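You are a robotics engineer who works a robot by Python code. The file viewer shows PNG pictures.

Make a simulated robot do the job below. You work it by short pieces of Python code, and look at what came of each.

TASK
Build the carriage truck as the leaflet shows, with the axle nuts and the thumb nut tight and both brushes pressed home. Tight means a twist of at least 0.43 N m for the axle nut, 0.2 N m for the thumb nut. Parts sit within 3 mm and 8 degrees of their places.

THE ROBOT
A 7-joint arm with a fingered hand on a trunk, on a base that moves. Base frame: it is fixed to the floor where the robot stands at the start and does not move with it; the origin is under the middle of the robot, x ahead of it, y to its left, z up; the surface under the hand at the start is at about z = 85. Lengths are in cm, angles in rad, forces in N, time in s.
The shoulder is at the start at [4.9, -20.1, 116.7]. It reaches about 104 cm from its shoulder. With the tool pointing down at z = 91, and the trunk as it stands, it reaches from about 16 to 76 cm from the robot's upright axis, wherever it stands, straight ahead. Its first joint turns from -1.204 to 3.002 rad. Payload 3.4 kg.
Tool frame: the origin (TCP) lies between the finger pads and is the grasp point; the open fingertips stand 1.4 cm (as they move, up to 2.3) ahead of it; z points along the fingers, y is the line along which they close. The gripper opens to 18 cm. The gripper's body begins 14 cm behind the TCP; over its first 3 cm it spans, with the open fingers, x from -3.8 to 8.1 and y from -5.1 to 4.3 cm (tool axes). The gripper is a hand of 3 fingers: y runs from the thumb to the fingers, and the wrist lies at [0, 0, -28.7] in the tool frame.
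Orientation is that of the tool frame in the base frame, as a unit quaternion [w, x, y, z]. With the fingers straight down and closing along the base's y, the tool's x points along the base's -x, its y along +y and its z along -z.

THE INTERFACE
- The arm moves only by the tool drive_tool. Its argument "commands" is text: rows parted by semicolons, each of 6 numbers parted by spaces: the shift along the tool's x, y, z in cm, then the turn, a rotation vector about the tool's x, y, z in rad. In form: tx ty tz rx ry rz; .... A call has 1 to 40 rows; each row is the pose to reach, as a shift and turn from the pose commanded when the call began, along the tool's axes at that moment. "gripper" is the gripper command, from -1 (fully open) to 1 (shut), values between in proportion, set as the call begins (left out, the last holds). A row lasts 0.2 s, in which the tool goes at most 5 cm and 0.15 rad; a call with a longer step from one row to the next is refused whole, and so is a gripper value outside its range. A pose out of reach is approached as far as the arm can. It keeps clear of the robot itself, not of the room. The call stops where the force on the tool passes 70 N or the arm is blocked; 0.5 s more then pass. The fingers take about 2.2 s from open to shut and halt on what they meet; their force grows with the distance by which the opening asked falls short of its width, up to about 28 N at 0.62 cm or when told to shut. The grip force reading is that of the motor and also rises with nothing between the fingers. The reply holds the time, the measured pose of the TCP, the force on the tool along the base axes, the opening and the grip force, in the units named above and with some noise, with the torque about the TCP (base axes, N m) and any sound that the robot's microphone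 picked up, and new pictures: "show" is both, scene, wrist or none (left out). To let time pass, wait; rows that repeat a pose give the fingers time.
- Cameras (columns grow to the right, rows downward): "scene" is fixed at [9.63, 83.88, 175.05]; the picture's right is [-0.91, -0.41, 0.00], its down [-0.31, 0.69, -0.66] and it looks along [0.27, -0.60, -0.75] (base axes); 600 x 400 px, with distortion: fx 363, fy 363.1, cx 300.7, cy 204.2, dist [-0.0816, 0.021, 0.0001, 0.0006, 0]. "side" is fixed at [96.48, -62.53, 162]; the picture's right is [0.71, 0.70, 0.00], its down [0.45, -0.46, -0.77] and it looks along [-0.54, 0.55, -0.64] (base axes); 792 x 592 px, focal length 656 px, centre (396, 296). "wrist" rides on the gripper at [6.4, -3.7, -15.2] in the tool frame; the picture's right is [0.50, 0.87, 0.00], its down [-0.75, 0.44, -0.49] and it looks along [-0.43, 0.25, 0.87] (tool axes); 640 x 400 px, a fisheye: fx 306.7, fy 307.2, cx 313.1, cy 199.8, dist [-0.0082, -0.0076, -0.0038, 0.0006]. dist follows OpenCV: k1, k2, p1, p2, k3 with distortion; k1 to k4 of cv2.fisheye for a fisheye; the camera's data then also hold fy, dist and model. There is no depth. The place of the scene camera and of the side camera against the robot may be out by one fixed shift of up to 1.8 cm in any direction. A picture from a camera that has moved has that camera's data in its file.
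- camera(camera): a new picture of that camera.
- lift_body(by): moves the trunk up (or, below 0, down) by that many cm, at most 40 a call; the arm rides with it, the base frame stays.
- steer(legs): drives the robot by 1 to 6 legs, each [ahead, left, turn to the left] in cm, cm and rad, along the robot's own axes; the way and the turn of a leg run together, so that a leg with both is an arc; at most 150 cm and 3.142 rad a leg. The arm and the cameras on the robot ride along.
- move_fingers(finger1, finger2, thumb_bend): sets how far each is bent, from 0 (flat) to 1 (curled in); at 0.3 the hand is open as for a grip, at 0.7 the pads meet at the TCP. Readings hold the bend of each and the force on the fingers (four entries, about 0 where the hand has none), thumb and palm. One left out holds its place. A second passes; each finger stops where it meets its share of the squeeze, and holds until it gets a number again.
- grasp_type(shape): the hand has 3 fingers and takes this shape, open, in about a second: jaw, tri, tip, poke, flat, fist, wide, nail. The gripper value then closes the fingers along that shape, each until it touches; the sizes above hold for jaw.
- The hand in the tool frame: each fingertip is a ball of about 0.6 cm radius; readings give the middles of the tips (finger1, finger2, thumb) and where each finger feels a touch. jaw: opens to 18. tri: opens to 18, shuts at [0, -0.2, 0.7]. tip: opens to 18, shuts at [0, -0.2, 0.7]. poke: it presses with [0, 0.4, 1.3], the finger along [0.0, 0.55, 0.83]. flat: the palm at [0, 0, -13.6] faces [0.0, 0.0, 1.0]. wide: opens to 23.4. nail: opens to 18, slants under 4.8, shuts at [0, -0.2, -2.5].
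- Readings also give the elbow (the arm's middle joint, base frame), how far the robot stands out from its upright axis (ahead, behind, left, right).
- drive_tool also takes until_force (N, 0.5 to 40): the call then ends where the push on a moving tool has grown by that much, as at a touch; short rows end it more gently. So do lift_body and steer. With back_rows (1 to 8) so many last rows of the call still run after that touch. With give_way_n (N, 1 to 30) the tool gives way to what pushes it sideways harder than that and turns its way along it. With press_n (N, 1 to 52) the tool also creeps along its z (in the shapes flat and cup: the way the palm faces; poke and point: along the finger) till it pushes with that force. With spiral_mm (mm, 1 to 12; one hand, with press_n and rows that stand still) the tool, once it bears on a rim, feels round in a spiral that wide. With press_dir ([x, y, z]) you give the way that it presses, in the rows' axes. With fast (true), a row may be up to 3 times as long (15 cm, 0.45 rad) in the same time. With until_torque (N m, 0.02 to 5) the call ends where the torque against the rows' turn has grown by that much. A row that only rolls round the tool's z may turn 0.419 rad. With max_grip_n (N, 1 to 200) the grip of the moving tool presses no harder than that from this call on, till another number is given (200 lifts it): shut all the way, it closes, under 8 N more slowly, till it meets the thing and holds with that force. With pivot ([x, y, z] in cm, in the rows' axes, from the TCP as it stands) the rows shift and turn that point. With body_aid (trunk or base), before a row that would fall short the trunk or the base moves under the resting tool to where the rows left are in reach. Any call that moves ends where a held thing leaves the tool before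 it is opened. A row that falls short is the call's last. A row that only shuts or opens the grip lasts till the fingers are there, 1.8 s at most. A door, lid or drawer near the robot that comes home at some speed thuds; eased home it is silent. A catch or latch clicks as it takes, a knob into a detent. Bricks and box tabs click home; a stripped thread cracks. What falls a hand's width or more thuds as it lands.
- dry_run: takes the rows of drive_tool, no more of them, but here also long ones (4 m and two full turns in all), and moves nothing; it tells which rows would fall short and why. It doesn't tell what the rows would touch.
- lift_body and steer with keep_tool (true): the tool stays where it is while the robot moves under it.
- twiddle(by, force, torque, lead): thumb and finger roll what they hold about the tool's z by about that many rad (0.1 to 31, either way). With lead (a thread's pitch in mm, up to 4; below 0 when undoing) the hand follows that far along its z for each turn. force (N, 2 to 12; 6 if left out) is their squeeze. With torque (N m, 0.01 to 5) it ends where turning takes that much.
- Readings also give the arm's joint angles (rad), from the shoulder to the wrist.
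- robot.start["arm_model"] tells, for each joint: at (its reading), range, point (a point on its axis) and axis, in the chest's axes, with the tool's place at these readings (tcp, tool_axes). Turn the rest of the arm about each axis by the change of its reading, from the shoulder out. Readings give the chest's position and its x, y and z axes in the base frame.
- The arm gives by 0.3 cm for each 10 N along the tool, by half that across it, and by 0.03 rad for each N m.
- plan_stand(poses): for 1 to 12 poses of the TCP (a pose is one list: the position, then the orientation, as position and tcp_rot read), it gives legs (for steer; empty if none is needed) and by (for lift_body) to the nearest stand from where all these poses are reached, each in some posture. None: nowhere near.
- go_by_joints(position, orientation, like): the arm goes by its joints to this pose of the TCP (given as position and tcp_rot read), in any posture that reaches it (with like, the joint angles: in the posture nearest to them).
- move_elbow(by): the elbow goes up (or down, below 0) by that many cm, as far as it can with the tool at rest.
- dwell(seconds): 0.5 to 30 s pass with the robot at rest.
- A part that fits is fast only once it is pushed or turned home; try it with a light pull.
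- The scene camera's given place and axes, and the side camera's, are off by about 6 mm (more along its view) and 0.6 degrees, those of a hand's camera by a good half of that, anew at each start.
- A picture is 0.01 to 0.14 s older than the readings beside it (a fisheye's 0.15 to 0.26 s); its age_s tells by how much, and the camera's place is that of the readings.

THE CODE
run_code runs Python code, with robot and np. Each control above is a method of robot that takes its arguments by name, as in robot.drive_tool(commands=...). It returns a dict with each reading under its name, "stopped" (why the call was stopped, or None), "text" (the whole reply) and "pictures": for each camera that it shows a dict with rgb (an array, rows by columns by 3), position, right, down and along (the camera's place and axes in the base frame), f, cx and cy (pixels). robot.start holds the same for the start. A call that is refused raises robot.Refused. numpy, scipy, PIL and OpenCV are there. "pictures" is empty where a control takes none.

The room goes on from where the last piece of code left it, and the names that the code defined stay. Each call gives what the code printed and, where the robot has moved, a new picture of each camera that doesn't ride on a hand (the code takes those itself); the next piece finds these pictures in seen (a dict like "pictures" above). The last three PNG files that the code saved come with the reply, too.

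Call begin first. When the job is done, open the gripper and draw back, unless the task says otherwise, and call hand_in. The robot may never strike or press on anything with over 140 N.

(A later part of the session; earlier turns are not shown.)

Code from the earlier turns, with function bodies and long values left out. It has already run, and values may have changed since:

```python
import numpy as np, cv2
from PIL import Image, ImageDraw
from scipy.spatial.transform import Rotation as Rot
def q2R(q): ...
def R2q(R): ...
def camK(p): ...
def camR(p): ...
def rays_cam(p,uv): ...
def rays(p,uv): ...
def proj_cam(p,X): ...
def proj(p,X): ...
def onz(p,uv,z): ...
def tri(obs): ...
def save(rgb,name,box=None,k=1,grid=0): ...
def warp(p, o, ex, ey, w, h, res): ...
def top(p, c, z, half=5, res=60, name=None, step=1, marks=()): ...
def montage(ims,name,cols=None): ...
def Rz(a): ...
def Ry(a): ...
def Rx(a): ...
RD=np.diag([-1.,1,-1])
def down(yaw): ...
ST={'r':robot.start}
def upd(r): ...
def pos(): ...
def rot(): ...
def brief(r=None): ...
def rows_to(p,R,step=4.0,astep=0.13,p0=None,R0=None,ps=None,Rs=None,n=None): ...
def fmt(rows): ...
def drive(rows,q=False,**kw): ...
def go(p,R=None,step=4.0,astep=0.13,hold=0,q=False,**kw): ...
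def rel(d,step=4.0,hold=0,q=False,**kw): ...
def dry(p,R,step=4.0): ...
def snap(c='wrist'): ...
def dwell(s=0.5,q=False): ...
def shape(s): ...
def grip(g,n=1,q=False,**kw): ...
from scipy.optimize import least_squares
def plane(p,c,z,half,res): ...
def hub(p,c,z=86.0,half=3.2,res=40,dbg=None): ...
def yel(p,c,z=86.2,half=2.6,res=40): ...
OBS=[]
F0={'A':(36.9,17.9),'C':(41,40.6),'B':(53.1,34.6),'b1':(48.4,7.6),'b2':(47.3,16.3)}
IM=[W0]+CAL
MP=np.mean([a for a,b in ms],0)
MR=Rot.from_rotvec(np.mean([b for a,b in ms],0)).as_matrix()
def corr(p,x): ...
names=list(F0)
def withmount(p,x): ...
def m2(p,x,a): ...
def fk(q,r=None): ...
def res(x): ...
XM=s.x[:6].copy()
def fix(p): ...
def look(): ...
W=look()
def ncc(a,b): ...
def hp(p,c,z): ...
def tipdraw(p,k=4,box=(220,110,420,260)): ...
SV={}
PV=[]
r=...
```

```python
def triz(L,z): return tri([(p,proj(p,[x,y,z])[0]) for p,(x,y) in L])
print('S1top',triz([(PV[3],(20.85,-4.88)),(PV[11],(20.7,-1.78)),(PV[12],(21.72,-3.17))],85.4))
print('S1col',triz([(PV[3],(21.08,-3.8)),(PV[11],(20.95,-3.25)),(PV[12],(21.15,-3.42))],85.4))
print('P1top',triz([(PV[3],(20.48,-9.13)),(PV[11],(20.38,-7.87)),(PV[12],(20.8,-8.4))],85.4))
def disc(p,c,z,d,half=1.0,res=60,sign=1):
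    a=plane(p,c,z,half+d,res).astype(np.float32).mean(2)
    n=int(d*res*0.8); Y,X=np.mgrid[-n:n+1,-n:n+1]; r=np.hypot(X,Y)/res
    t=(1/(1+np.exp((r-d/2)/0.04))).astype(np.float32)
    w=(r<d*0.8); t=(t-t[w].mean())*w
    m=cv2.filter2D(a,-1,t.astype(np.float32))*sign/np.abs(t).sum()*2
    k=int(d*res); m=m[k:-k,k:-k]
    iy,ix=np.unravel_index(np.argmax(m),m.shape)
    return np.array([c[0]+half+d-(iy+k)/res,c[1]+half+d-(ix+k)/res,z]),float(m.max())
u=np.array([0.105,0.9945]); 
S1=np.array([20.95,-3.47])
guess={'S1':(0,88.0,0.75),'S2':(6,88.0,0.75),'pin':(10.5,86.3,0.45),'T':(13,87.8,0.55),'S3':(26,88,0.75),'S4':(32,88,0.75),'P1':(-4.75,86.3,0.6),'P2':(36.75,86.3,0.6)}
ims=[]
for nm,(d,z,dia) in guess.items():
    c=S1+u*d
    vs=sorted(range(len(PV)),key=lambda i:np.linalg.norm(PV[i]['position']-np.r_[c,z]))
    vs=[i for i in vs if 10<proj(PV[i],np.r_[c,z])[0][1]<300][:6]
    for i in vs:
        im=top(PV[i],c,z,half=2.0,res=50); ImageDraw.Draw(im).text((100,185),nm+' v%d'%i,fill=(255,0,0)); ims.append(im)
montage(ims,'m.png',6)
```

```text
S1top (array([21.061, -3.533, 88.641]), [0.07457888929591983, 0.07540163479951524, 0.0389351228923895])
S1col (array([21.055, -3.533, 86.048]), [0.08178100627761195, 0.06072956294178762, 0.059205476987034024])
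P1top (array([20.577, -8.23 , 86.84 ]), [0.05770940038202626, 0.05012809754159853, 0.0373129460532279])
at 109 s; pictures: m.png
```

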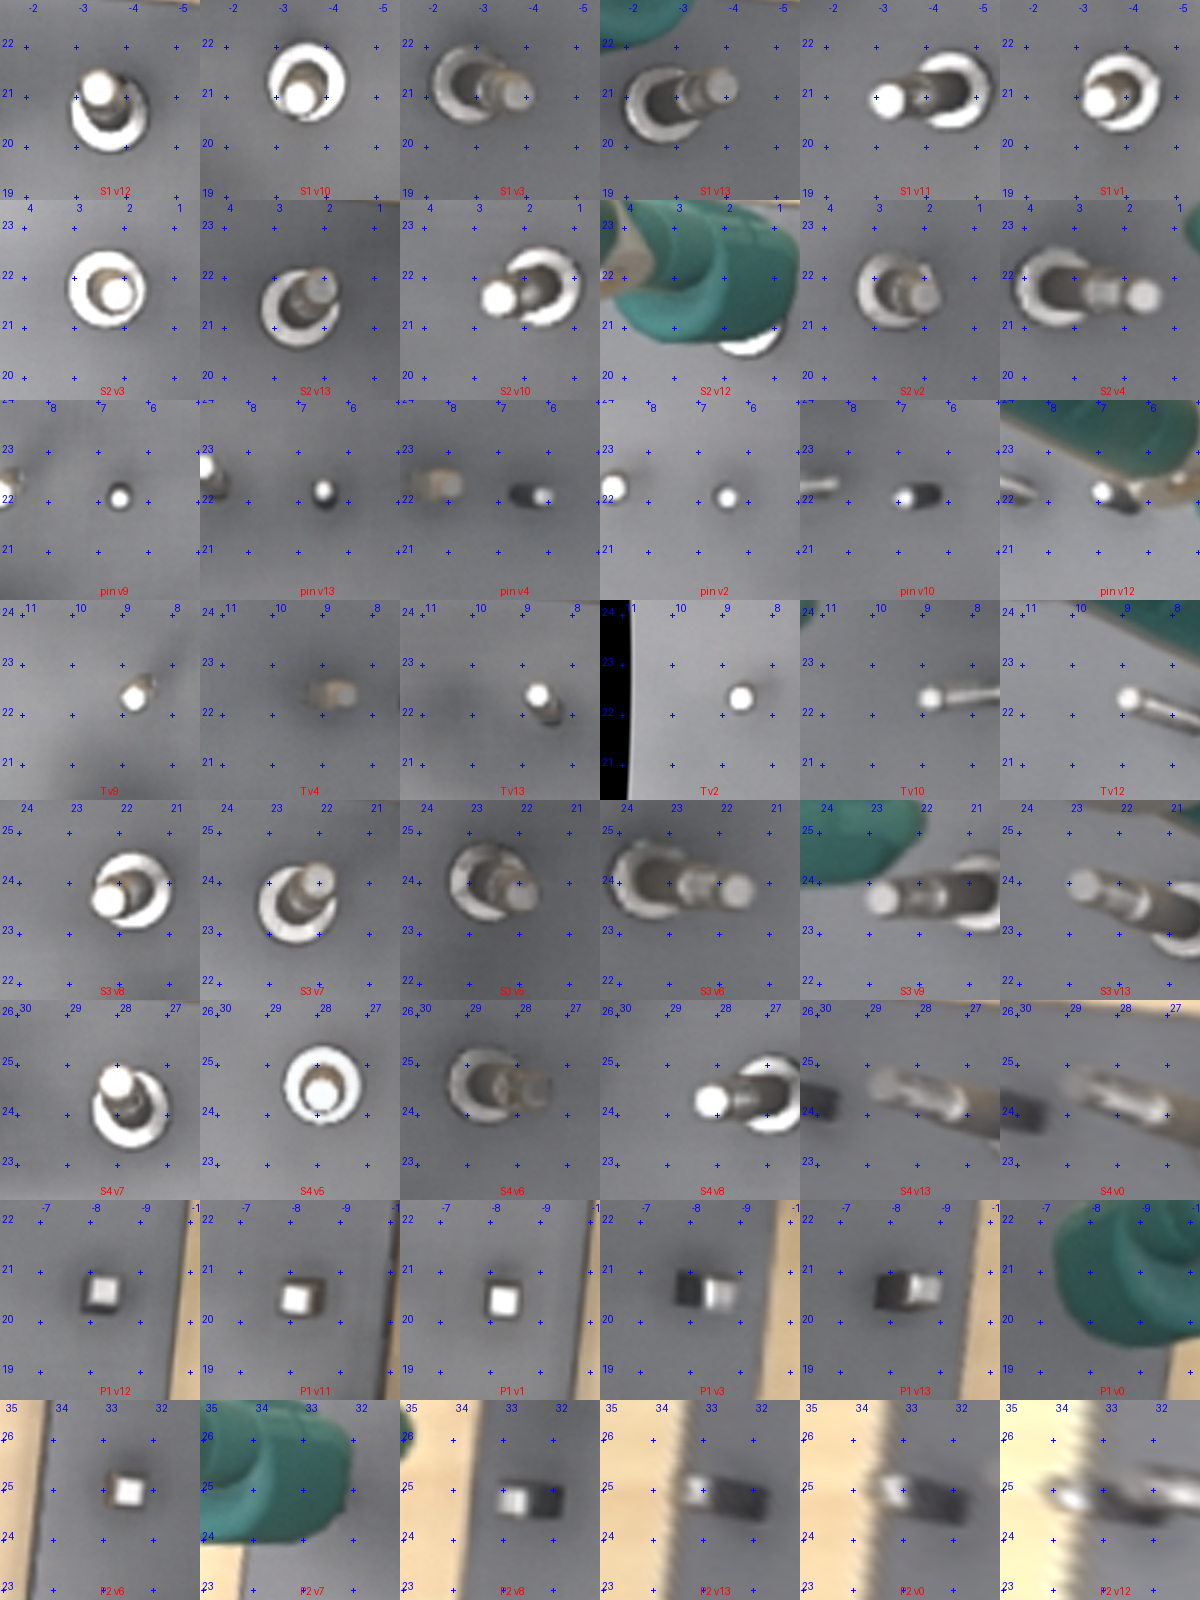

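```python
G={'S1':((21.06,-3.53,88.64),0.7,[12,10,3,13,11,1,0]),'S2':((21.7,2.4,88.64),0.7,[3,13,10,2,4,1,0]),'pin':((22.1,6.5,86.9),0.38,[9,13,4,2,10,12]),'T':((22.35,8.75,88.1),0.47,[9,13,2,10,12]),
'S3':((23.8,22.05,88.64),0.7,[8,7,6,9,13,5]),'S4':((24.45,27.95,88.64),0.7,[7,5,8]),'P1':((20.58,-8.23,86.84),0.6,[12,11,1,3,13]),'P2':((24.95,32.65,86.84),0.6,[6,8])}
OB2=[]
for nm,(c,d,vs) in G.items():
    L=[]
    for i in vs:
        X,sc=disc(PV[i],c,c[2],d,half=0.35)
        L.append((PV[i],proj(PV[i],X)[0])); OB2.append((i,nm,L[-1][1]))
    X,e=tri(L); print(nm,X,np.round(e,2))
n2=list(G)
def res(x):
    out=[]
    xm=np.r_[x[:2],XM[2],x[2:5]]
    P=x[5:20].reshape(-1,3); Q=x[20:].reshape(-1,3)
    for i,k,uv in OBS:
        if i: out+=list(proj(m2(IM[i],xm,0.4),P[names.index(k)])[0]-uv)
    for i,k,uv in OB2:
        out+=list(proj(m2(PV[i]['raw'],xm,0.4),Q[n2.index(k)])[0]-uv)
    return np.array(out)
xx=np.r_[XM[:2],XM[3:],np.array([[*F0[k],86] for k in names]).ravel(),np.array([G[k][0] for k in n2]).ravel()]
s=least_squares(res,xx,loss='soft_l1',f_scale=0.6); print(s.x[:5],XM,np.std(s.fun)); print(s.x[5:].reshape(-1,3))
print([(i,k,*map(float,np.round(e,1))) for (i,k,uv),e in zip(OB2,s.fun[-2*len(OB2):].reshape(-1,2))])
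```

```text
S1 [21.072 -3.536 88.687] [0.02 0.07 0.09 0.08 0.09 0.08 0.02]
S2 [21.701  2.193 88.774] [0.1  0.08 0.05 0.07 0.03 0.12 0.06]
pin [22.136  6.5   87.01 ] [0.09 0.03 0.05 0.05 0.02 0.08]
T [22.356  8.695 88.049] [0.06 0.03 0.06 0.01 0.07]
S3 [23.849 22.142 88.704] [0.12 0.11 0.09 0.07 0.05 0.03]
S4 [24.395 27.88  88.706] [0.15 0.08 0.12]
P1 [20.566 -8.228 86.847] [0.03 0.04 0.09 0.07 0.07]
P2 [24.893 32.566 86.625] [0.1 0.1]
[ 0.26  -0.241  0.003  0.003  0.004] [ 0.196 -0.167 -0.71   0.006  0.004 -0.002] 0.5431410770114986
[[36.231 17.543 86.379]
 [40.534 40.462 86.332]
 [52.646 34.41  86.332]
 [48.068  7.489 86.738]
 [46.982 16.354 86.79 ]
 [21.051 -3.542 88.633]
 [21.695  2.202 88.738]
 [22.138  6.502 87.004]
 [22.379  8.697 88.05 ]
 [23.858 22.154 88.7  ]
 [24.366 27.947 88.44 ]
 [20.526 -8.238 86.779]
 [24.945 32.594 86.593]]
[(12, 'S1', -0.3, -0.1), (10, 'S1', 0.0, -1.0), (3, 'S1', -1.1, 0.7), (13, 'S1', 0.7, -0.4), (11, 'S1', -0.2, 0.3), (1, 'S1', -0.8, 0.3), (0, 'S1', 0.6, 0.2), (3, 'S2', -0.2, -1.1), (13, 'S2', -0.4, -0.2), (10, 'S2', 0.4, -0.7), (2, 'S2', -0.9, 0.3), (4, 'S2', 0.5, -0.3), (1, 'S2', -0.9, 0.5), (0, 'S2', -0.1, 0.6), (9, 'pin', 0.4, -0.9), (13, 'pin', 0.5, 0.5), (4, 'pin', 0.1, -0.2), (2, 'pin', -0.1, -0.3), (10, 'pin', 0.8, -0.1), (12, 'pin', -0.4, 0.5), (9, 'T', 0.3, -0.4), (13, 'T', 0.4, 0.2), (2, 'T', 0.1, -0.4), (10, 'T', 0.6, -0.2), (12, 'T', -0.4, 0.5), (8, 'S3', -1.8, 1.3), (7, 'S3', 0.0, -0.7), (6, 'S3', -0.2, 0.1), (9, 'S3', 0.0, -0.4), (13, 'S3', 0.2, -0.1), (5, 'S3', 0.1, 0.6), (7, 'S4', -0.1, -3.3), (5, 'S4', 0.9, 0.2), (8, 'S4', -0.0, 0.7), (12, 'P1', -0.4, 0.0), (11, 'P1', 0.1, 0.1), (1, 'P1', -1.1, 0.3), (3, 'P1', -0.5, 0.3), (13, 'P1', 0.5, -0.1), (6, 'P2', -0.6, 0.0), (8, 'P2', -1.1, 0.0)]
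at 109 s; pictures: none, as the robot has not moved
```

```python
XM=np.array([0.23,-0.21,-0.71,0.0045,0.0035,0.001])
s=least_squares(lambda x:res(np.r_[0.23,-0.21,x]),s.x[2:],loss='soft_l1',f_scale=0.6); XM[3:]=s.x[:3]; print(XM,np.std(s.fun))
PL={'P1':(20.55,-8.23,86.8),'S1':(21.06,-3.54,88.7),'S2':(21.70,2.20,88.7),'pin':(22.14,6.50,87.0),'T':(22.37,8.70,88.05),'S3':(23.85,22.15,88.7),'S4':(24.44,27.92,88.7),'P2':(24.94,32.6,86.8)}
PL={k:np.array(v) for k,v in PL.items()}
PA=-0.107  # plate yaw
def gv(gap): return float(np.interp(gap,[0,1.7,5.11,11.6,18],[1,0.8,0.45,-0.3,-1]))
def fine(p,R,tol=0.07,n=3,q=False,**kw):
    p=np.array(p,float)
    r=go(p,R,hold=2,q=True,**kw)
    for i in range(n):
        if r['stopped']: break
        e=np.linalg.norm(pos()-p); a=np.linalg.norm(Rot.from_matrix(rot().T@R).as_rotvec())
        if e<tol*1.5 and a<0.006: break
        r=go(p,R,hold=2,q=True)
    if not q: brief()
    return r
def intool(p,X): return p['TR'].T@(np.array(X)-p['TP'])
Rw=down(-0.63)
fine([36.24,17.53,91],Rw,gripper=gv(6.3))
W=look(); print(hub(W,(36.24,17.53),86.38)); 
montage([top(W,(36.24,17.53),86.38,half=4,res=80),save(W['rgb'],None,(160,0,480,320),2)],'m.png')
print(ST['r']['fingertips'])
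```

```text
[ 0.23  -0.21  -0.71   0.005  0.003  0.004] 0.5487308796294018
t 113.3 p [36.13, 17.4, 91.04] z [ 0.008 -0.002 -1.   ] yaw -0.628 F [0.4, 0.6, -0.2] T [0.0, 0.0, 0.01] gap 6.09 gf 0.0 ff [0.0, 0.1, 0.0, 0.0, 0.0, 0.0] stop None
(array([36.343, 17.417, 86.38 ]), np.float64(2.305423892596293))
[[3.23, 1.8, 0.84], [-3.18, 1.81, 0.78], [0.03, -3.7, 0.81]]
at 113 s; pictures: scene, side, m.png
```

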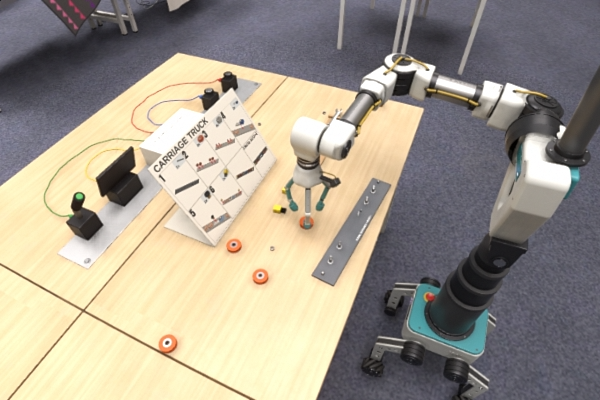

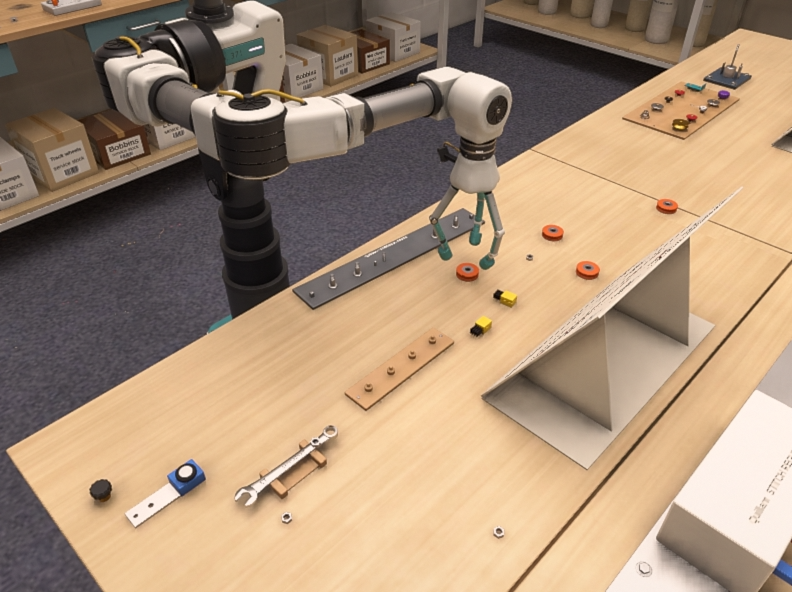

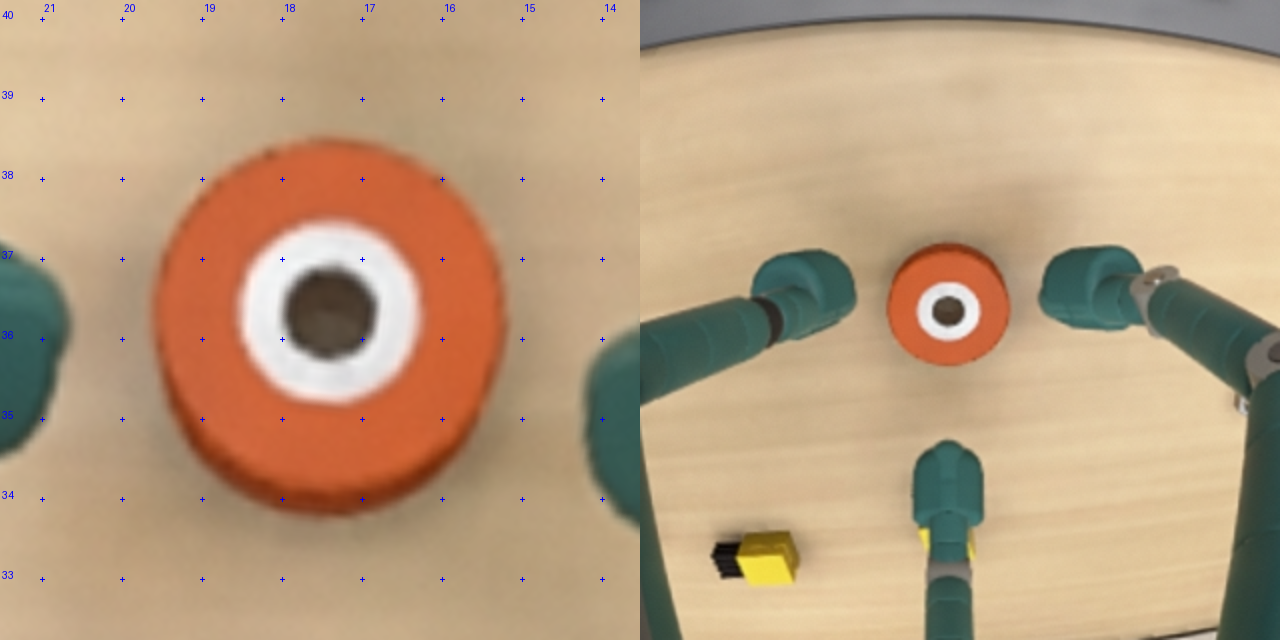

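```python
def meas():
    W=look(); h=hub(W,(36.3,17.45),86.38)[0]
    a,R=fk(ST['r']['joint angles'])
    print('read',pos(),'cam',np.array(W['raw']['position'])-W['TR']@MP,'fk',a,'vis',W['TP']-h+np.array([36.3,17.45,86.38]),'z',W['TR'][:,2])
meas()
for d in [(0,0,0),(0,0,0),(0.1,0,0),(0.1,0,0),(-0.1,0,0),(-0.1,0,0),(0,0.05,0),(0,0.05,0),(0,0.05,0),(0,-0.3,0),(0,0.3,0),(0,0,-1),(0,0,-1),(0,0,1)]:
    v=np.r_[rot().T@np.array(d),0,0,0]
    drive([v,v,v],q=True); print(d); meas()
```

```text
read [36.13 17.4  91.04] cam [36.308 17.412 91.005] fk [35.959 17.665 91.187] vis [36.159 17.439 91.026] z [ 0.008 -0.    -1.   ]
(0, 0, 0)
read [36.27 17.62 90.98] cam [36.352 17.45  91.027] fk [35.931 17.754 91.188] vis [36.247 17.468 90.999] z [ 0.009 -0.    -1.   ]
(0, 0, 0)
read [36.26 17.63 90.98] cam [36.353 17.461 91.027] fk [35.931 17.756 91.186] vis [36.245 17.476 90.999] z [ 0.009 -0.    -1.   ]
(0.1, 0, 0)
read [36.29 17.39 90.95] cam [36.426 17.363 90.948] fk [36.068 17.632 91.193] vis [36.362 17.397 90.949] z [ 0.006 -0.    -1.   ]
(0.1, 0, 0)
read [36.56 17.47 90.91] cam [36.456 17.567 90.892] fk [36.219 17.645 91.116] vis [36.422 17.371 90.903] z [ 0.008  0.001 -1.   ]
(-0.1, 0, 0)
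read [36.58 17.48 90.93] cam [36.468 17.579 90.913] fk [36.269 17.587 91.224] vis [36.469 17.363 90.923] z [ 0.008  0.001 -1.   ]
(-0.1, 0, 0)
read [36.24 17.43 90.87] cam [36.23  17.426 90.861] fk [36.024 17.716 91.111] vis [36.272 17.386 90.866] z [ 0.009  0.    -1.   ]
(0, 0.05, 0)
read [36.35 17.63 90.86] cam [36.296 17.655 90.857] fk [35.989 17.755 91.111] vis [36.252 17.501 90.859] z [ 0.008  0.002 -1.   ]
(0, 0.05, 0)
read [36.35 17.63 90.85] cam [36.295 17.656 90.846] fk [36.067 17.788 91.114] vis [36.258 17.519 90.848] z [ 0.008  0.002 -1.   ]
(0, 0.05, 0)
read [36.36 17.63 90.85] cam [36.306 17.655 90.847] fk [35.994 17.812 91.109] vis [36.263 17.508 90.849] z [ 0.008  0.002 -1.   ]
(0, -0.3, 0)
read [36.25 17.43 90.94] cam [36.271 17.385 90.94 ] fk [36.011 17.589 91.106] vis [36.249 17.388 90.94 ] z [ 0.008  0.001 -1.   ]
(0, 0.3, 0)
read [36.31 17.77 91.  ] cam [36.205 17.505 90.903] fk [35.989 17.755 91.11 ] vis [36.215 17.522 90.961] z [ 0.007  0.    -1.   ]
(0, 0, -1)
read [36.34 17.76 89.97] cam [36.187 17.774 89.939] fk [35.896 17.933 90.203] vis [36.25  17.592 89.957] z [ 0.008  0.    -1.   ]
(0, 0, -1)
read [36.13 17.76 88.92] cam [36.106 17.863 88.963] fk [35.885 17.886 89.193] vis [36.151 17.727 88.937] z [ 0.006  0.001 -1.   ]
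(0, 0, 1)
read [36.25 17.86 89.95] cam [36.196 17.643 90.033] fk [35.926 17.801 90.135] vis [36.128 17.677 89.983] z [ 0.007  0.001 -1.   ]
at 123 s; pictures: scene, side
```

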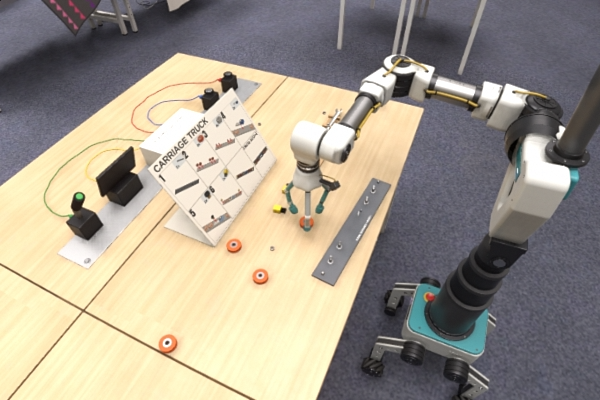

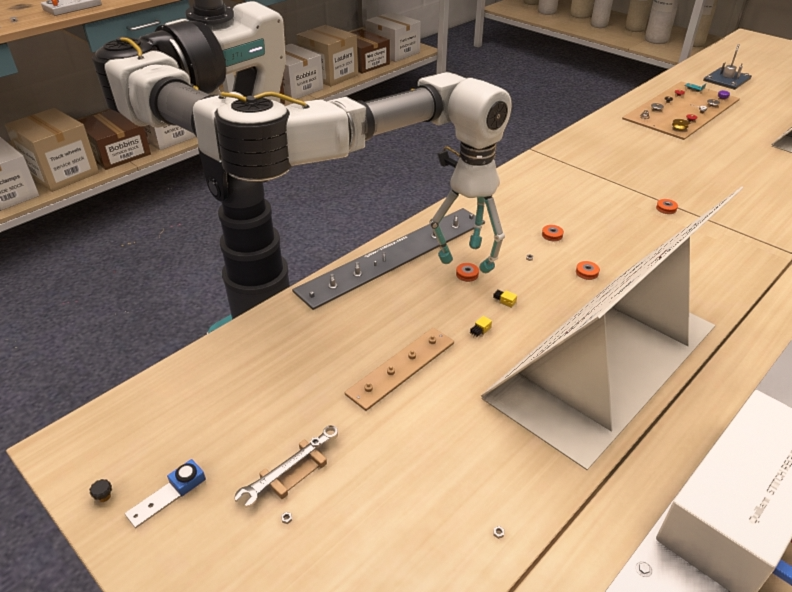

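```python
def step(d,R=None,hold=2,q=True,stepl=4.0,**kw):
    R0=rot(); d=np.array(d,float)
    v=np.r_[R0.T@d, Rot.from_matrix(R0.T@R).as_rotvec() if R is not None else np.zeros(3)]
    n=max(1,int(np.ceil(max(np.linalg.norm(d)/stepl,np.linalg.norm(v[3:])/0.13))))
    return drive([v*(i+1)/n for i in range(n)]+[v]*hold,q=q,**kw)
W=look(); h=hub(W,(36.3,17.45),86.38)[0]
d=h-W['TP']; d[2]=87.3-W['TP'][2]
step(d,Rw,q=False)
W=look(); h=hub(W,(36.3,17.45),86.38)[0]; d=h-W['TP']; print(d); d[2]=86.65-W['TP'][2]
step(d,q=False,until_force=3)
W=look(); h=hub(W,(36.3,17.45),86.38)[0]; print(intool(W,h))
r=grip(1,max_grip_n=10); print(r['text'])
W=look(); h=hub(W,(36.3,17.45),86.38); print(h,intool(W,h[0]))
save(W['rgb'],'w.png',(160,50,480,320),4)
```

```text
t 124.5 p [36.44, 17.39, 87.48] z [-0.006  0.006 -1.   ] yaw -0.628 F [-1.1, 0.7, 0.4] T [0.01, 0.03, -0.01] gap 6.09 gf 0.0 ff [0.0, 0.0, 0.1, 0.0, 0.1, 0.1] stop None
[ 0.015  0.168 -1.072]
t 125.3 p [36.39, 17.48, 86.6] z [-0.006  0.006 -1.   ] yaw -0.628 F [-0.5, -0.3, 0.3] T [0.01, 0.01, 0.0] gap 6.09 gf 0.1 ff [0.0, 0.0, 0.0, 0.0, 0.0, 0.0] stop None
[-0.008  0.005  0.235]
t 126.8 p [36.4, 17.47, 86.58] z [-0.006  0.006 -1.   ] yaw -0.628 F [-0.2, -0.5, -0.2] T [0.01, -0.01, 0.05] gap 3.89 gf 10.0 ff [9.1, 8.9, 0.1, 0.0, 9.6, 0.1] stop None
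time: 126.8
position: [36.4, 17.47, 86.58]
tcp_rot: [-0.004, 0.309, 0.951, 0.002]
wrist_force: [-0.2, -0.5, -0.2]
mean force: [0.0, 0.24, -0.1]
wrist_torque: [0.01, -0.01, 0.05]
finger_gap: 3.89
finger_force: 10.0
shape: jaw
bend: [0.62, 0.62, 0.61]
finger forces: [9.1, 8.9, 0.1, 0.0, 9.6, 0.1]
fingertips: [[2.19, 1.35, 0.7], [-2.22, 1.27, 0.7], [0.02, -2.39, 0.75]]
touch: [[1.92, 1.11, 0.71], [-1.84, 1.1, 0.75], [0.03, -2.13, 0.7]]
joint angles: [1.658, 0.113, -1.674, 1.583, 1.583, -1.464, 0.517]
elbow: [22.51, -16.27, 119.15]
joints allow a turn about the tool's z of: [2.443, -3.491]
trunk travel left (down, up): [-29.8, 24.5]
robot x, y, heading: [-20.4, 5.15, -0.008]
stands out: [63.9, 28.4, 26.2, 27.9]
chest position: [-17.53, 4.9, 119.01]
chest axes: [[0.9969, -0.0075, -0.0783], [0.0076, 1.0, 0.0016], [0.0783, -0.0022, 0.9969]]
(array([36.487, 17.547, 86.38 ]), np.float64(2.288621676283408)) [-0.071  0.103  0.216]
at 127 s; pictures: scene, side, w.png
```

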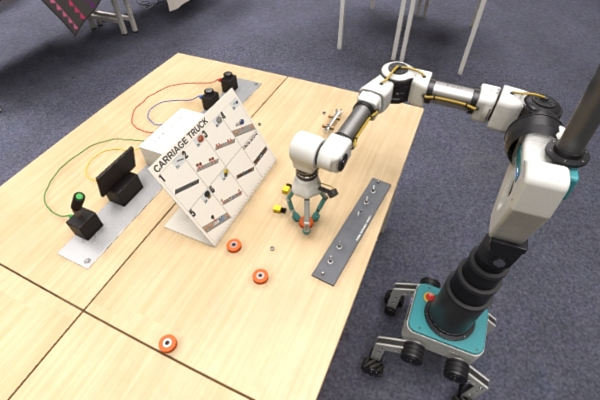

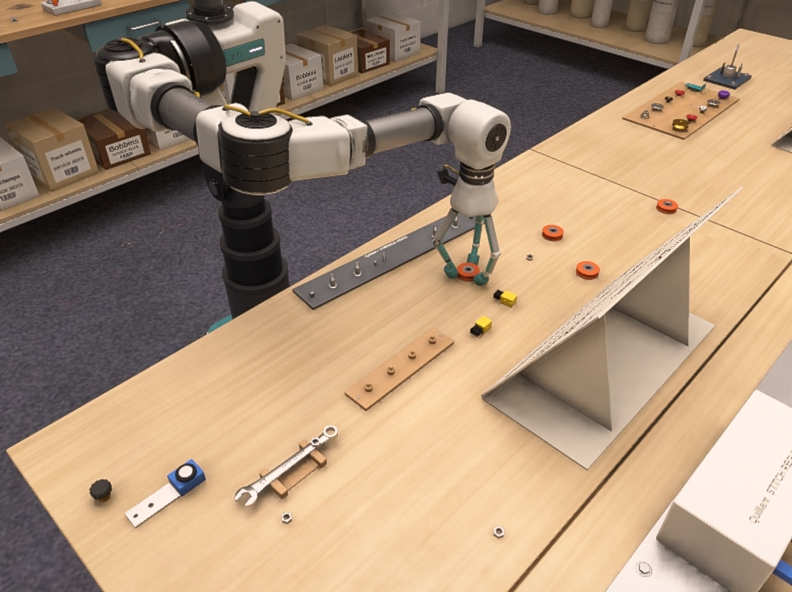

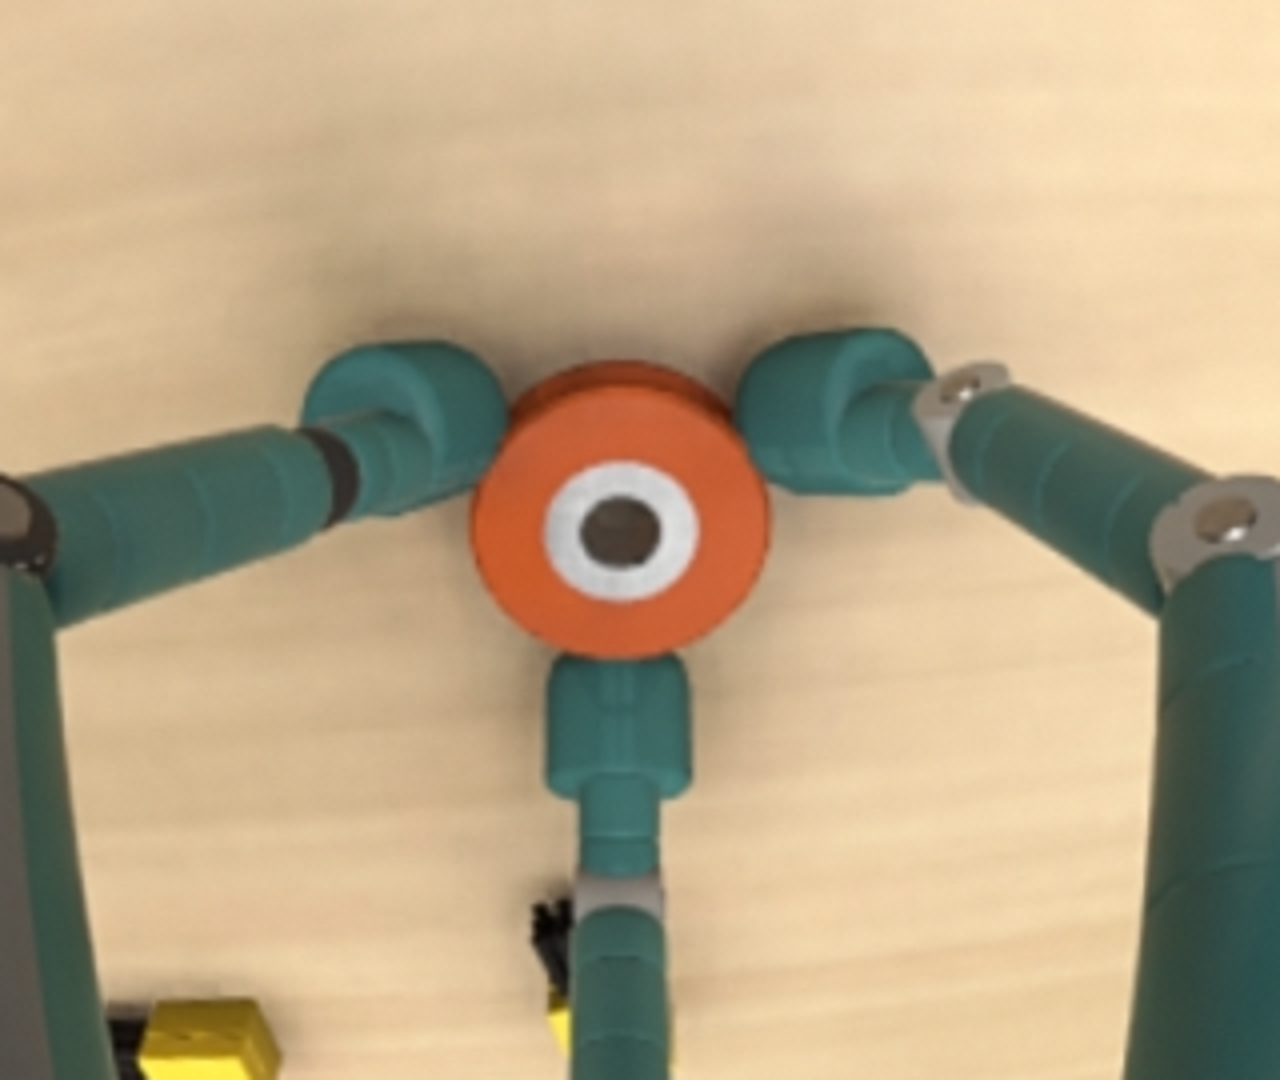

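```python
def toolcam(p):
    q=dict(p); q['position']=MP+XM[:3]; q['right'],q['down'],q['along']=(MR@Rot.from_rotvec(XM[3:]).as_matrix()).T
    # flipped frame: x'=-x, y'=y, z'=-z so that top() and plane() work
    for k in ('position','right','down','along'): q[k]=RD@q[k]
    return q
def hub_tool(p,zt):
    h,d=hub(toolcam(p),(0,0),-zt); return RD@h,d
def topdraw(p,c,z,half=7,res=60,marks=()):
    return top(p,c,z,half=half,res=res,marks=marks)
def overlay(p,name=None,box=(120,40,520,340),k=3,pts=None,extra=()):
    im=save(p['rgb'],None,box,k); d=ImageDraw.Draw(im)
    for nm,X in list((pts or PL).items())+list(extra):
        u=(proj(p,X)[0]-box[:2]+.5)*k
        d.line([(u[0]-6,u[1]),(u[0]+6,u[1])],fill=(255,0,0)); d.line([(u[0],u[1]-6),(u[0],u[1]+6)],fill=(255,0,0)); d.text((u[0]+8,u[1]+4),nm,fill=(255,0,0))
    if name: im.save(name)
    return im
print(hub_tool(W,0.22))
step([0,0,2],stepl=0.8); step([0,0,5],q=False)
W=look(); HT,d=hub_tool(W,0.22); print(HT,d)
tgt=PL['S1']-Rw@HT; tgt[2]=92.5
go(tgt,Rw,hold=2)
W=look(); print(hub_tool(W,0.22)); overlay(W,'w.png')
```

```text
(array([-0.073,  0.103,  0.22 ]), np.float64(2.2912280108898306))
t 128.9 p [36.36, 17.72, 93.53] z [-0.006  0.006 -1.   ] yaw -0.628 F [-0.6, 0.2, -0.4] T [0.0, -0.02, 0.01] gap 3.89 gf 10.0 ff [9.2, 9.0, 0.0, 0.1, 9.6, 0.0] stop None
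[-0.078  0.115  0.22 ] 2.2966050627100456
t 130.1 p [32.16, 12.27, 93.44] z [-0.     0.006 -1.   ] yaw -0.628 F [1.5, 0.5, 0.8] T [0.0, 0.02, 0.04] gap 1.14 gf 0.0 ff [0.1, 0.0, 0.0, 0.1, 0.1, 0.0] stop stopped in row 4: the held thing left the tool; the commanded pose is now the measured one
Traceback (most recent call last):
  File "code22", line 23, in <module>
    W=look(); print(hub_tool(W,0.22)); overlay(W,'w.png')
                    ~~~~~~~~^^^^^^^^
  File "code22", line 8, in hub_tool
    h,d=hub(toolcam(p),(0,0),-zt); return RD@h,d
    ^^^
TypeError: cannot unpack non-iterable NoneType object
at 130 s; pictures: scene, side
```

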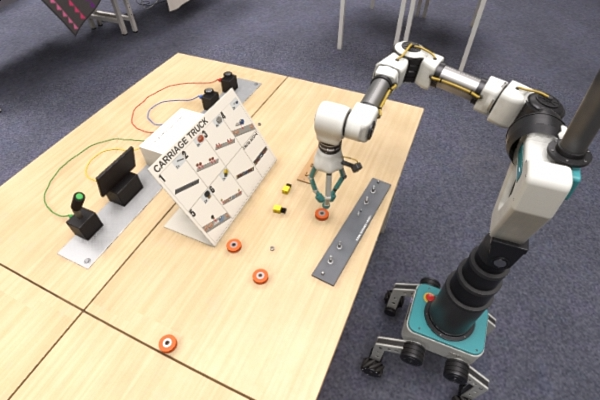

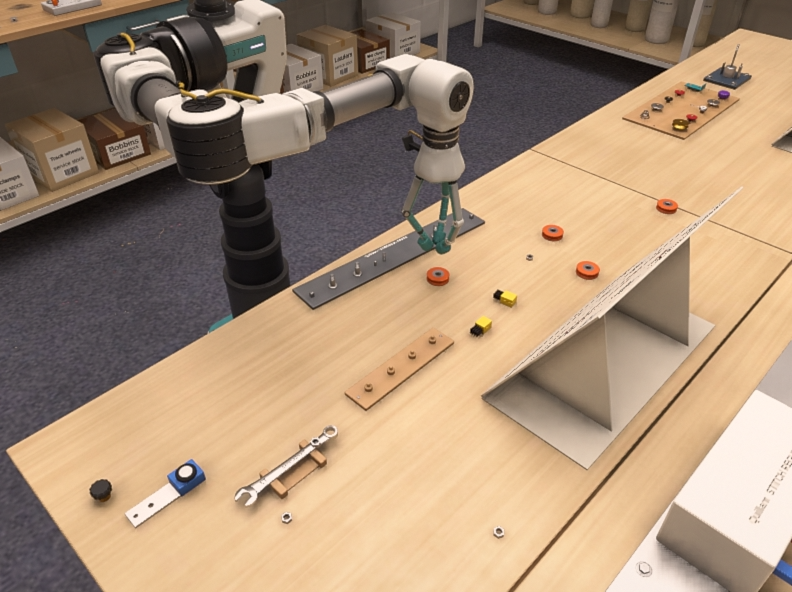

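```python
print(ST['r']['text'])
r=grip(gv(6.3),max_grip_n=200); print(r['text'])
W=look(); overlay(W,'w.png',k=3)
c=onz(seen['side'],(438,274),85.5)[0]; print(c)
print(hub(W,c[:2]-[0.5,0.5],86.38,half=4))
```

```text
time: 130.1
position: [32.16, 12.27, 93.44]
tcp_rot: [-0.001, 0.309, 0.951, 0.003]
wrist_force: [1.5, 0.5, 0.8]
wrist_torque: [0.0, 0.02, 0.04]
finger_gap: 1.14
finger_force: 0.0
shape: jaw
bend: [0.68, 0.68, 0.67]
finger forces: [0.1, 0.0, 0.0, 0.1, 0.1, 0.0]
fingertips: [[0.87, 0.47, 0.78], [-1.02, 0.52, 0.64], [0.01, -1.27, 0.76]]
joint angles: [1.733, 0.284, -1.595, 1.848, 1.653, -1.543, 0.611]
elbow: [21.46, -23.21, 122.71]
joints allow a turn about the tool's z of: [2.443, -3.491]
trunk travel left (down, up): [-30.2, 24.0]
robot x, y, heading: [-20.23, 5.38, -0.004]
stands out: [59.0, 28.4, 26.1, 33.8]
chest position: [-17.65, 4.91, 119.54]
chest axes: [[0.9972, -0.0078, -0.0749], [0.008, 1.0, 0.0023], [0.0749, -0.0029, 0.9972]]
heard: thud
stopped in row 4: the held thing left the tool; the commanded pose is now the measured one
t 132.1 p [32.2, 12.17, 93.47] z [ 0.003  0.01  -1.   ] yaw -0.628 F [-0.2, 0.4, -0.1] T [0.02, 0.0, 0.0] gap 6.2 gf 0.0 ff [0.0, 0.1, 0.1, 0.1, 0.0, 0.0] stop None
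time: 132.1
position: [32.2, 12.17, 93.47]
tcp_rot: [0.0, 0.309, 0.951, 0.005]
wrist_force: [-0.2, 0.4, -0.1]
mean force: [0.01, 0.01, -0.02]
wrist_torque: [0.02, 0.0, 0.0]
finger_gap: 6.2
finger_force: 0.0
shape: jaw
bend: [0.56, 0.56, 0.56]
finger forces: [0.0, 0.1, 0.1, 0.1, 0.0, 0.0]
fingertips: [[3.21, 1.94, 0.71], [-3.2, 1.83, 0.75], [-0.01, -3.83, 0.74]]
joint angles: [1.731, 0.291, -1.593, 1.854, 1.649, -1.541, 0.609]
elbow: [21.4, -22.98, 122.79]
joints allow a turn about the tool's z of: [2.443, -3.491]
trunk travel left (down, up): [-30.2, 24.0]
robot x, y, heading: [-20.65, 4.77, -0.007]
stands out: [60.3, 28.4, 26.2, 34.0]
chest position: [-17.62, 4.98, 119.58]
chest axes: [[0.9973, -0.0075, -0.0736], [0.0077, 1.0, 0.0022], [0.0736, -0.0028, 0.9973]]
[33.667 13.031 85.5  ]
(array([33.114, 12.514, 86.38 ]), np.float64(2.314552955642449))
at 132 s; pictures: scene, side, w.png
```

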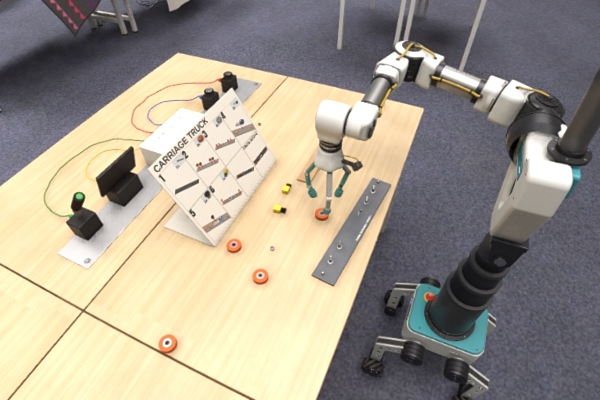

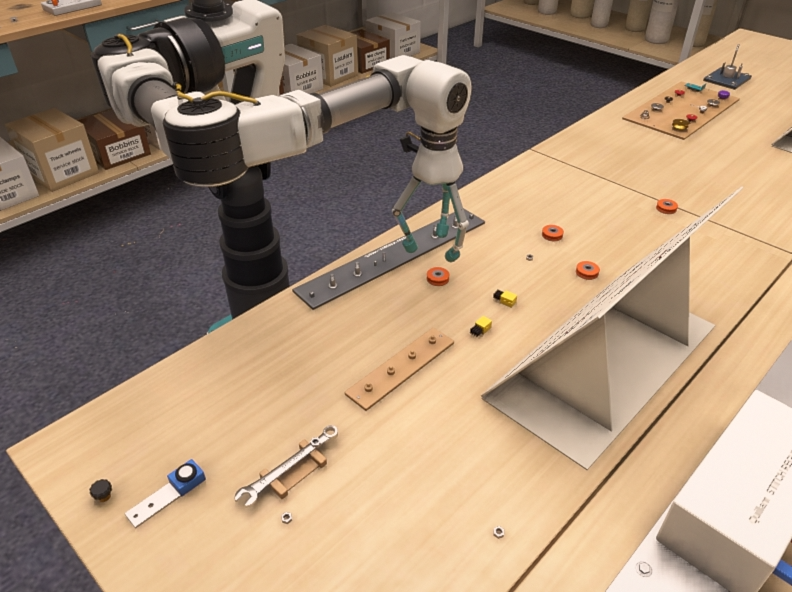

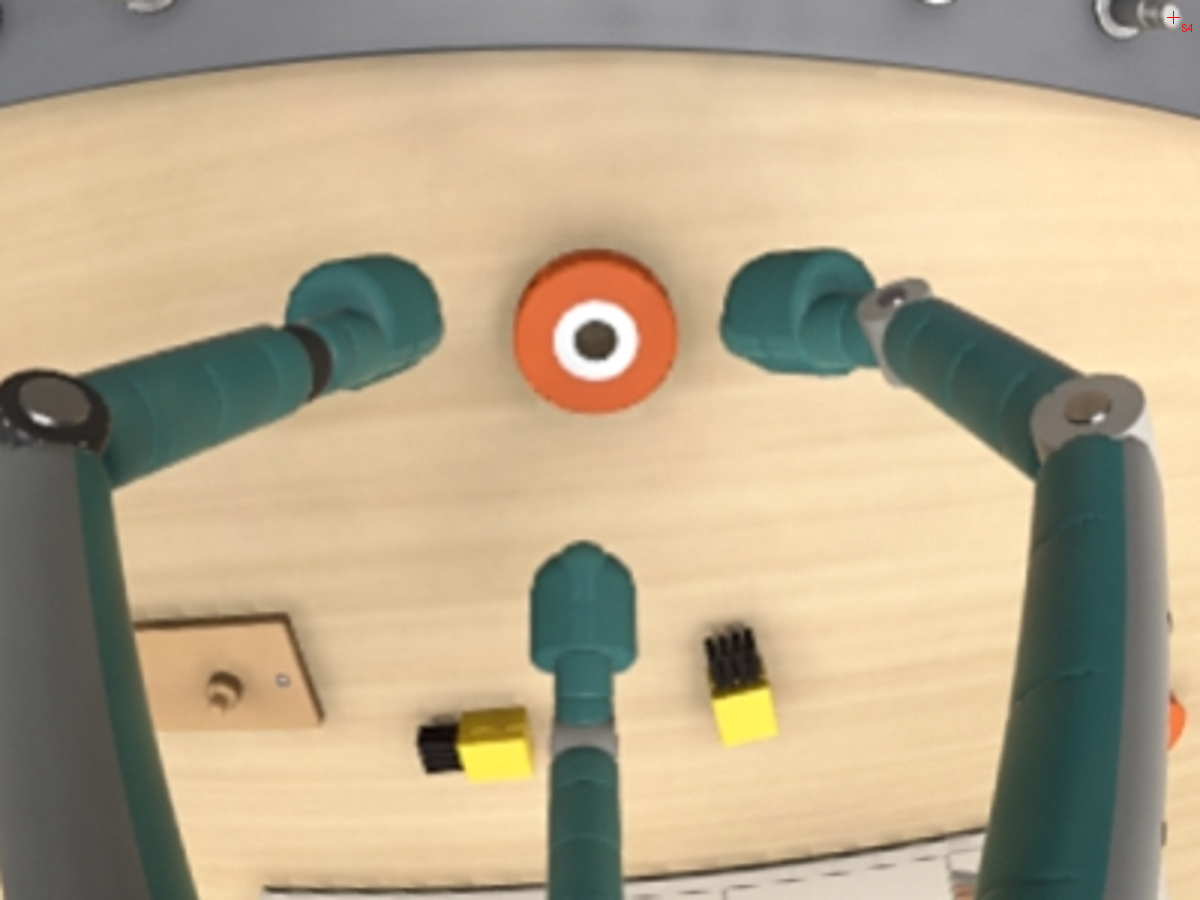

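```python
def pick_wheel(c,R,force=15,z=86.6):
    go([c[0],c[1],90],R,hold=2,gripper=gv(6.3),q=True)
    W=look(); h=hub(W,c,86.38)[0]; d=h-W['TP']; d[2]=87.4-W['TP'][2]
    step(d,R)
    W=look(); h=hub(W,h,86.38)[0]; d=h-W['TP']; d[2]=z-W['TP'][2]
    step(d,until_force=3,q=False)
    W=look(); h=hub(W,h,86.38)[0]; zt=intool(W,h)[2]; print(intool(W,h))
    r=grip(1,max_grip_n=force); print(r['fingertips'],r.get('touch'))
    W=look(); print(hub_tool(W,zt)); return zt
ZT=pick_wheel((33.11,12.51),Rw,force=15,z=86.55)
r=step([0,0,0.6],q=False); print(hub_tool(look(),ZT))
for d in [(-1.5,-5,0),(1.5,5,0),(3,-4,0),(-3,4,0)]:
    r=step(d,q=False,stepl=3)
    if r['stopped']: break
    print(hub_tool(look(),ZT),r['fingertips'])
```

```text
t 134.9 p [33.25, 12.53, 86.4] z [-0.001  0.003 -1.   ] yaw -0.628 F [-0.2, 0.1, 3.7] T [0.07, 0.03, 0.03] gap 6.25 gf 0.0 ff [2.0, 0.9, 0.0, 0.0, 0.0, 0.0] stop None
[-0.01   0.036 -0.005]
t 136.7 p [33.24, 12.51, 86.35] z [ 0.001  0.002 -1.   ] yaw -0.628 F [-0.2, 0.0, 2.3] T [0.0, -0.04, -0.02] gap 3.98 gf 15.0 ff [14.0, 14.2, 0.0, 0.0, 14.5, 0.1] stop None
[[2.29, 1.38, 0.74], [-2.2, 1.4, 0.59], [0.02, -2.28, 0.61]] [[2.04, 1.19, 0.67], [-1.87, 1.2, 0.7], [-0.02, -1.86, 0.53]]
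(array([-0.036,  0.274, -0.005]), np.float64(2.2741459662412042))
t 137.4 p [33.11, 12.56, 86.91] z [-0.002  0.001 -1.   ] yaw -0.628 F [0.5, -0.6, -0.2] T [-0.05, 0.02, -0.04] gap 3.98 gf 14.8 ff [13.2, 13.4, 0.0, 0.0, 14.7, 0.0] stop None
(array([-0.042,  0.32 , -0.005]), np.float64(2.278690417404937))
t 138.9 p [31.83, 7.81, 86.85] z [-0.002  0.001 -1.   ] yaw -0.628 F [0.1, -1.0, -0.2] T [0.03, -0.01, -0.03] gap 3.98 gf 15.2 ff [13.2, 13.5, 0.1, 0.1, 14.7, 0.0] stop None
(array([-0.046,  0.324, -0.005]), np.float64(2.2542886534169084)) [[2.29, 1.38, 0.74], [-2.2, 1.4, 0.59], [0.02, -2.28, 0.61]]
t 139.9 p [33.21, 12.53, 86.88] z [ 0.001  0.002 -1.   ] yaw -0.624 F [-0.5, 0.3, -0.3] T [0.05, -0.02, -0.01] gap 3.98 gf 14.8 ff [13.2, 13.5, 0.0, 0.0, 14.6, 0.0] stop None
(array([-0.043,  0.322, -0.005]), np.float64(2.2774678033651474)) [[2.29, 1.38, 0.74], [-2.2, 1.4, 0.59], [0.02, -2.28, 0.61]]
t 140.9 p [36.21, 8.53, 86.79] z [-0.001  0.004 -1.   ] yaw -0.624 F [-0.1, -0.8, -1.4] T [0.01, 0.01, -0.02] gap 3.98 gf 14.9 ff [13.1, 13.4, 0.0, 0.0, 14.6, 0.0] stop None
(array([-0.044,  0.322, -0.005]), np.float64(2.274845703478145)) [[2.29, 1.38, 0.74], [-2.2, 1.4, 0.59], [0.02, -2.28, 0.61]]
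t 142.0 p [33.14, 12.74, 86.77] z [ 0.002 -0.001 -1.   ] yaw -0.624 F [0.2, -0.1, -0.3] T [-0.01, -0.03, -0.03] gap 3.93 gf 15.0 ff [13.5, 13.5, 0.0, 0.0, 13.8, 0.1] stop None
(array([-0.046,  0.296, -0.005]), np.float64(2.279912375812128)) [[2.29, 1.32, 0.57], [-2.2, 1.4, 0.59], [0.02, -2.28, 0.61]]
at 142 s; pictures: scene, side
```

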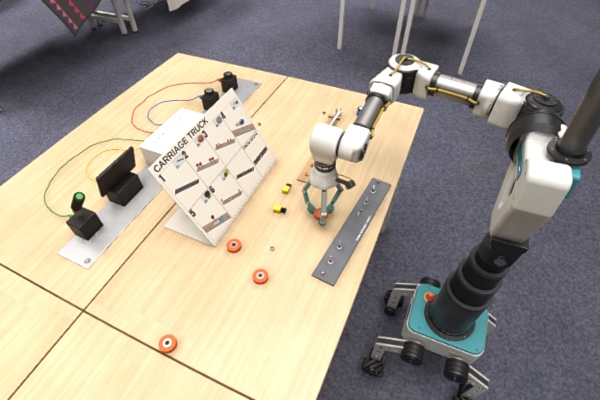

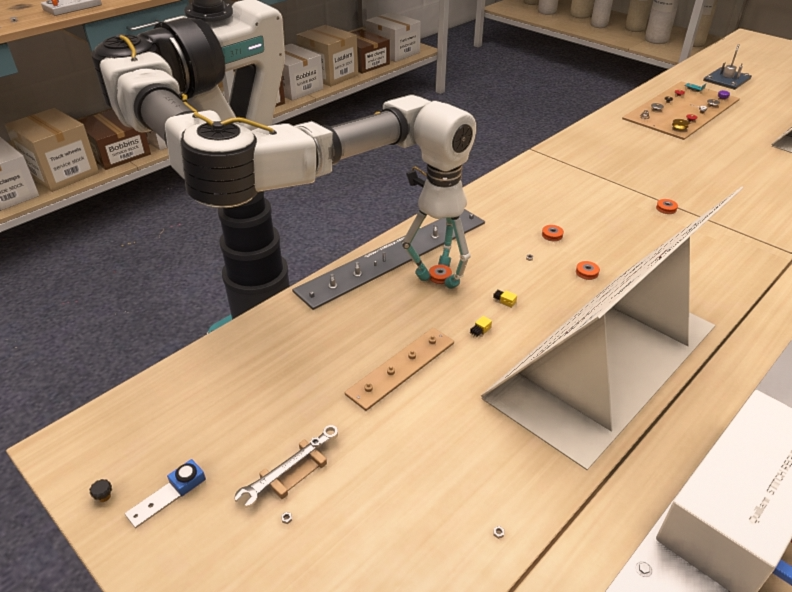

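```python
def chk(r):
    if r['stopped']: raise RuntimeError(r['stopped'])
    return r
chk(go([30,-4.3,87.3],Rw,step=2,hold=1))
chk(go([28.5,-4.3,90.7],Rw,step=1,hold=1))
W=look(); HT,d=hub_tool(W,ZT); print(HT,d)
overlay(W,'a.png')
tgt=PL['S1']-Rw@HT; tgt[2]=90.7
chk(go(tgt+[3.2,0,0],Rw,step=1,hold=2))
W=look(); print(hub_tool(W,ZT)); overlay(W,'w.png')
print(disc(W,PL['S1'],88.7,0.7,half=0.4))
```

```text
t 144.3 p [30.26, -4.49, 87.43] z [-0.002  0.001 -1.   ] yaw -0.635 F [0.6, 0.0, 0.1] T [0.04, -0.01, -0.05] gap 3.93 gf 15.2 ff [13.4, 13.6, 0.0, 0.0, 13.9, 0.0] stop None
t 145.5 p [28.35, -4.29, 90.75] z [-0.001 -0.002 -1.   ] yaw -0.635 F [1.4, 1.1, 0.2] T [-0.01, 0.03, 0.03] gap 3.93 gf 14.7 ff [13.5, 13.6, 0.1, 0.0, 13.7, 0.0] stop None
[-0.048  0.299 -0.005] 2.280610343799032
t 147.3 p [23.77, -3.58, 90.52] z [-0.001 -0.004 -1.   ] yaw -0.626 F [-0.1, -0.3, -0.6] T [0.0, 0.01, -0.01] gap 3.91 gf 15.1 ff [13.3, 13.5, 0.0, 0.0, 14.4, 0.0] stop None
(array([-0.032,  0.261, -0.005]), np.float64(2.2620414276499083))
(array([21.01 , -3.457, 88.7  ]), 44.80381393432617)
at 147 s; pictures: scene, side, a.png, w.png
```

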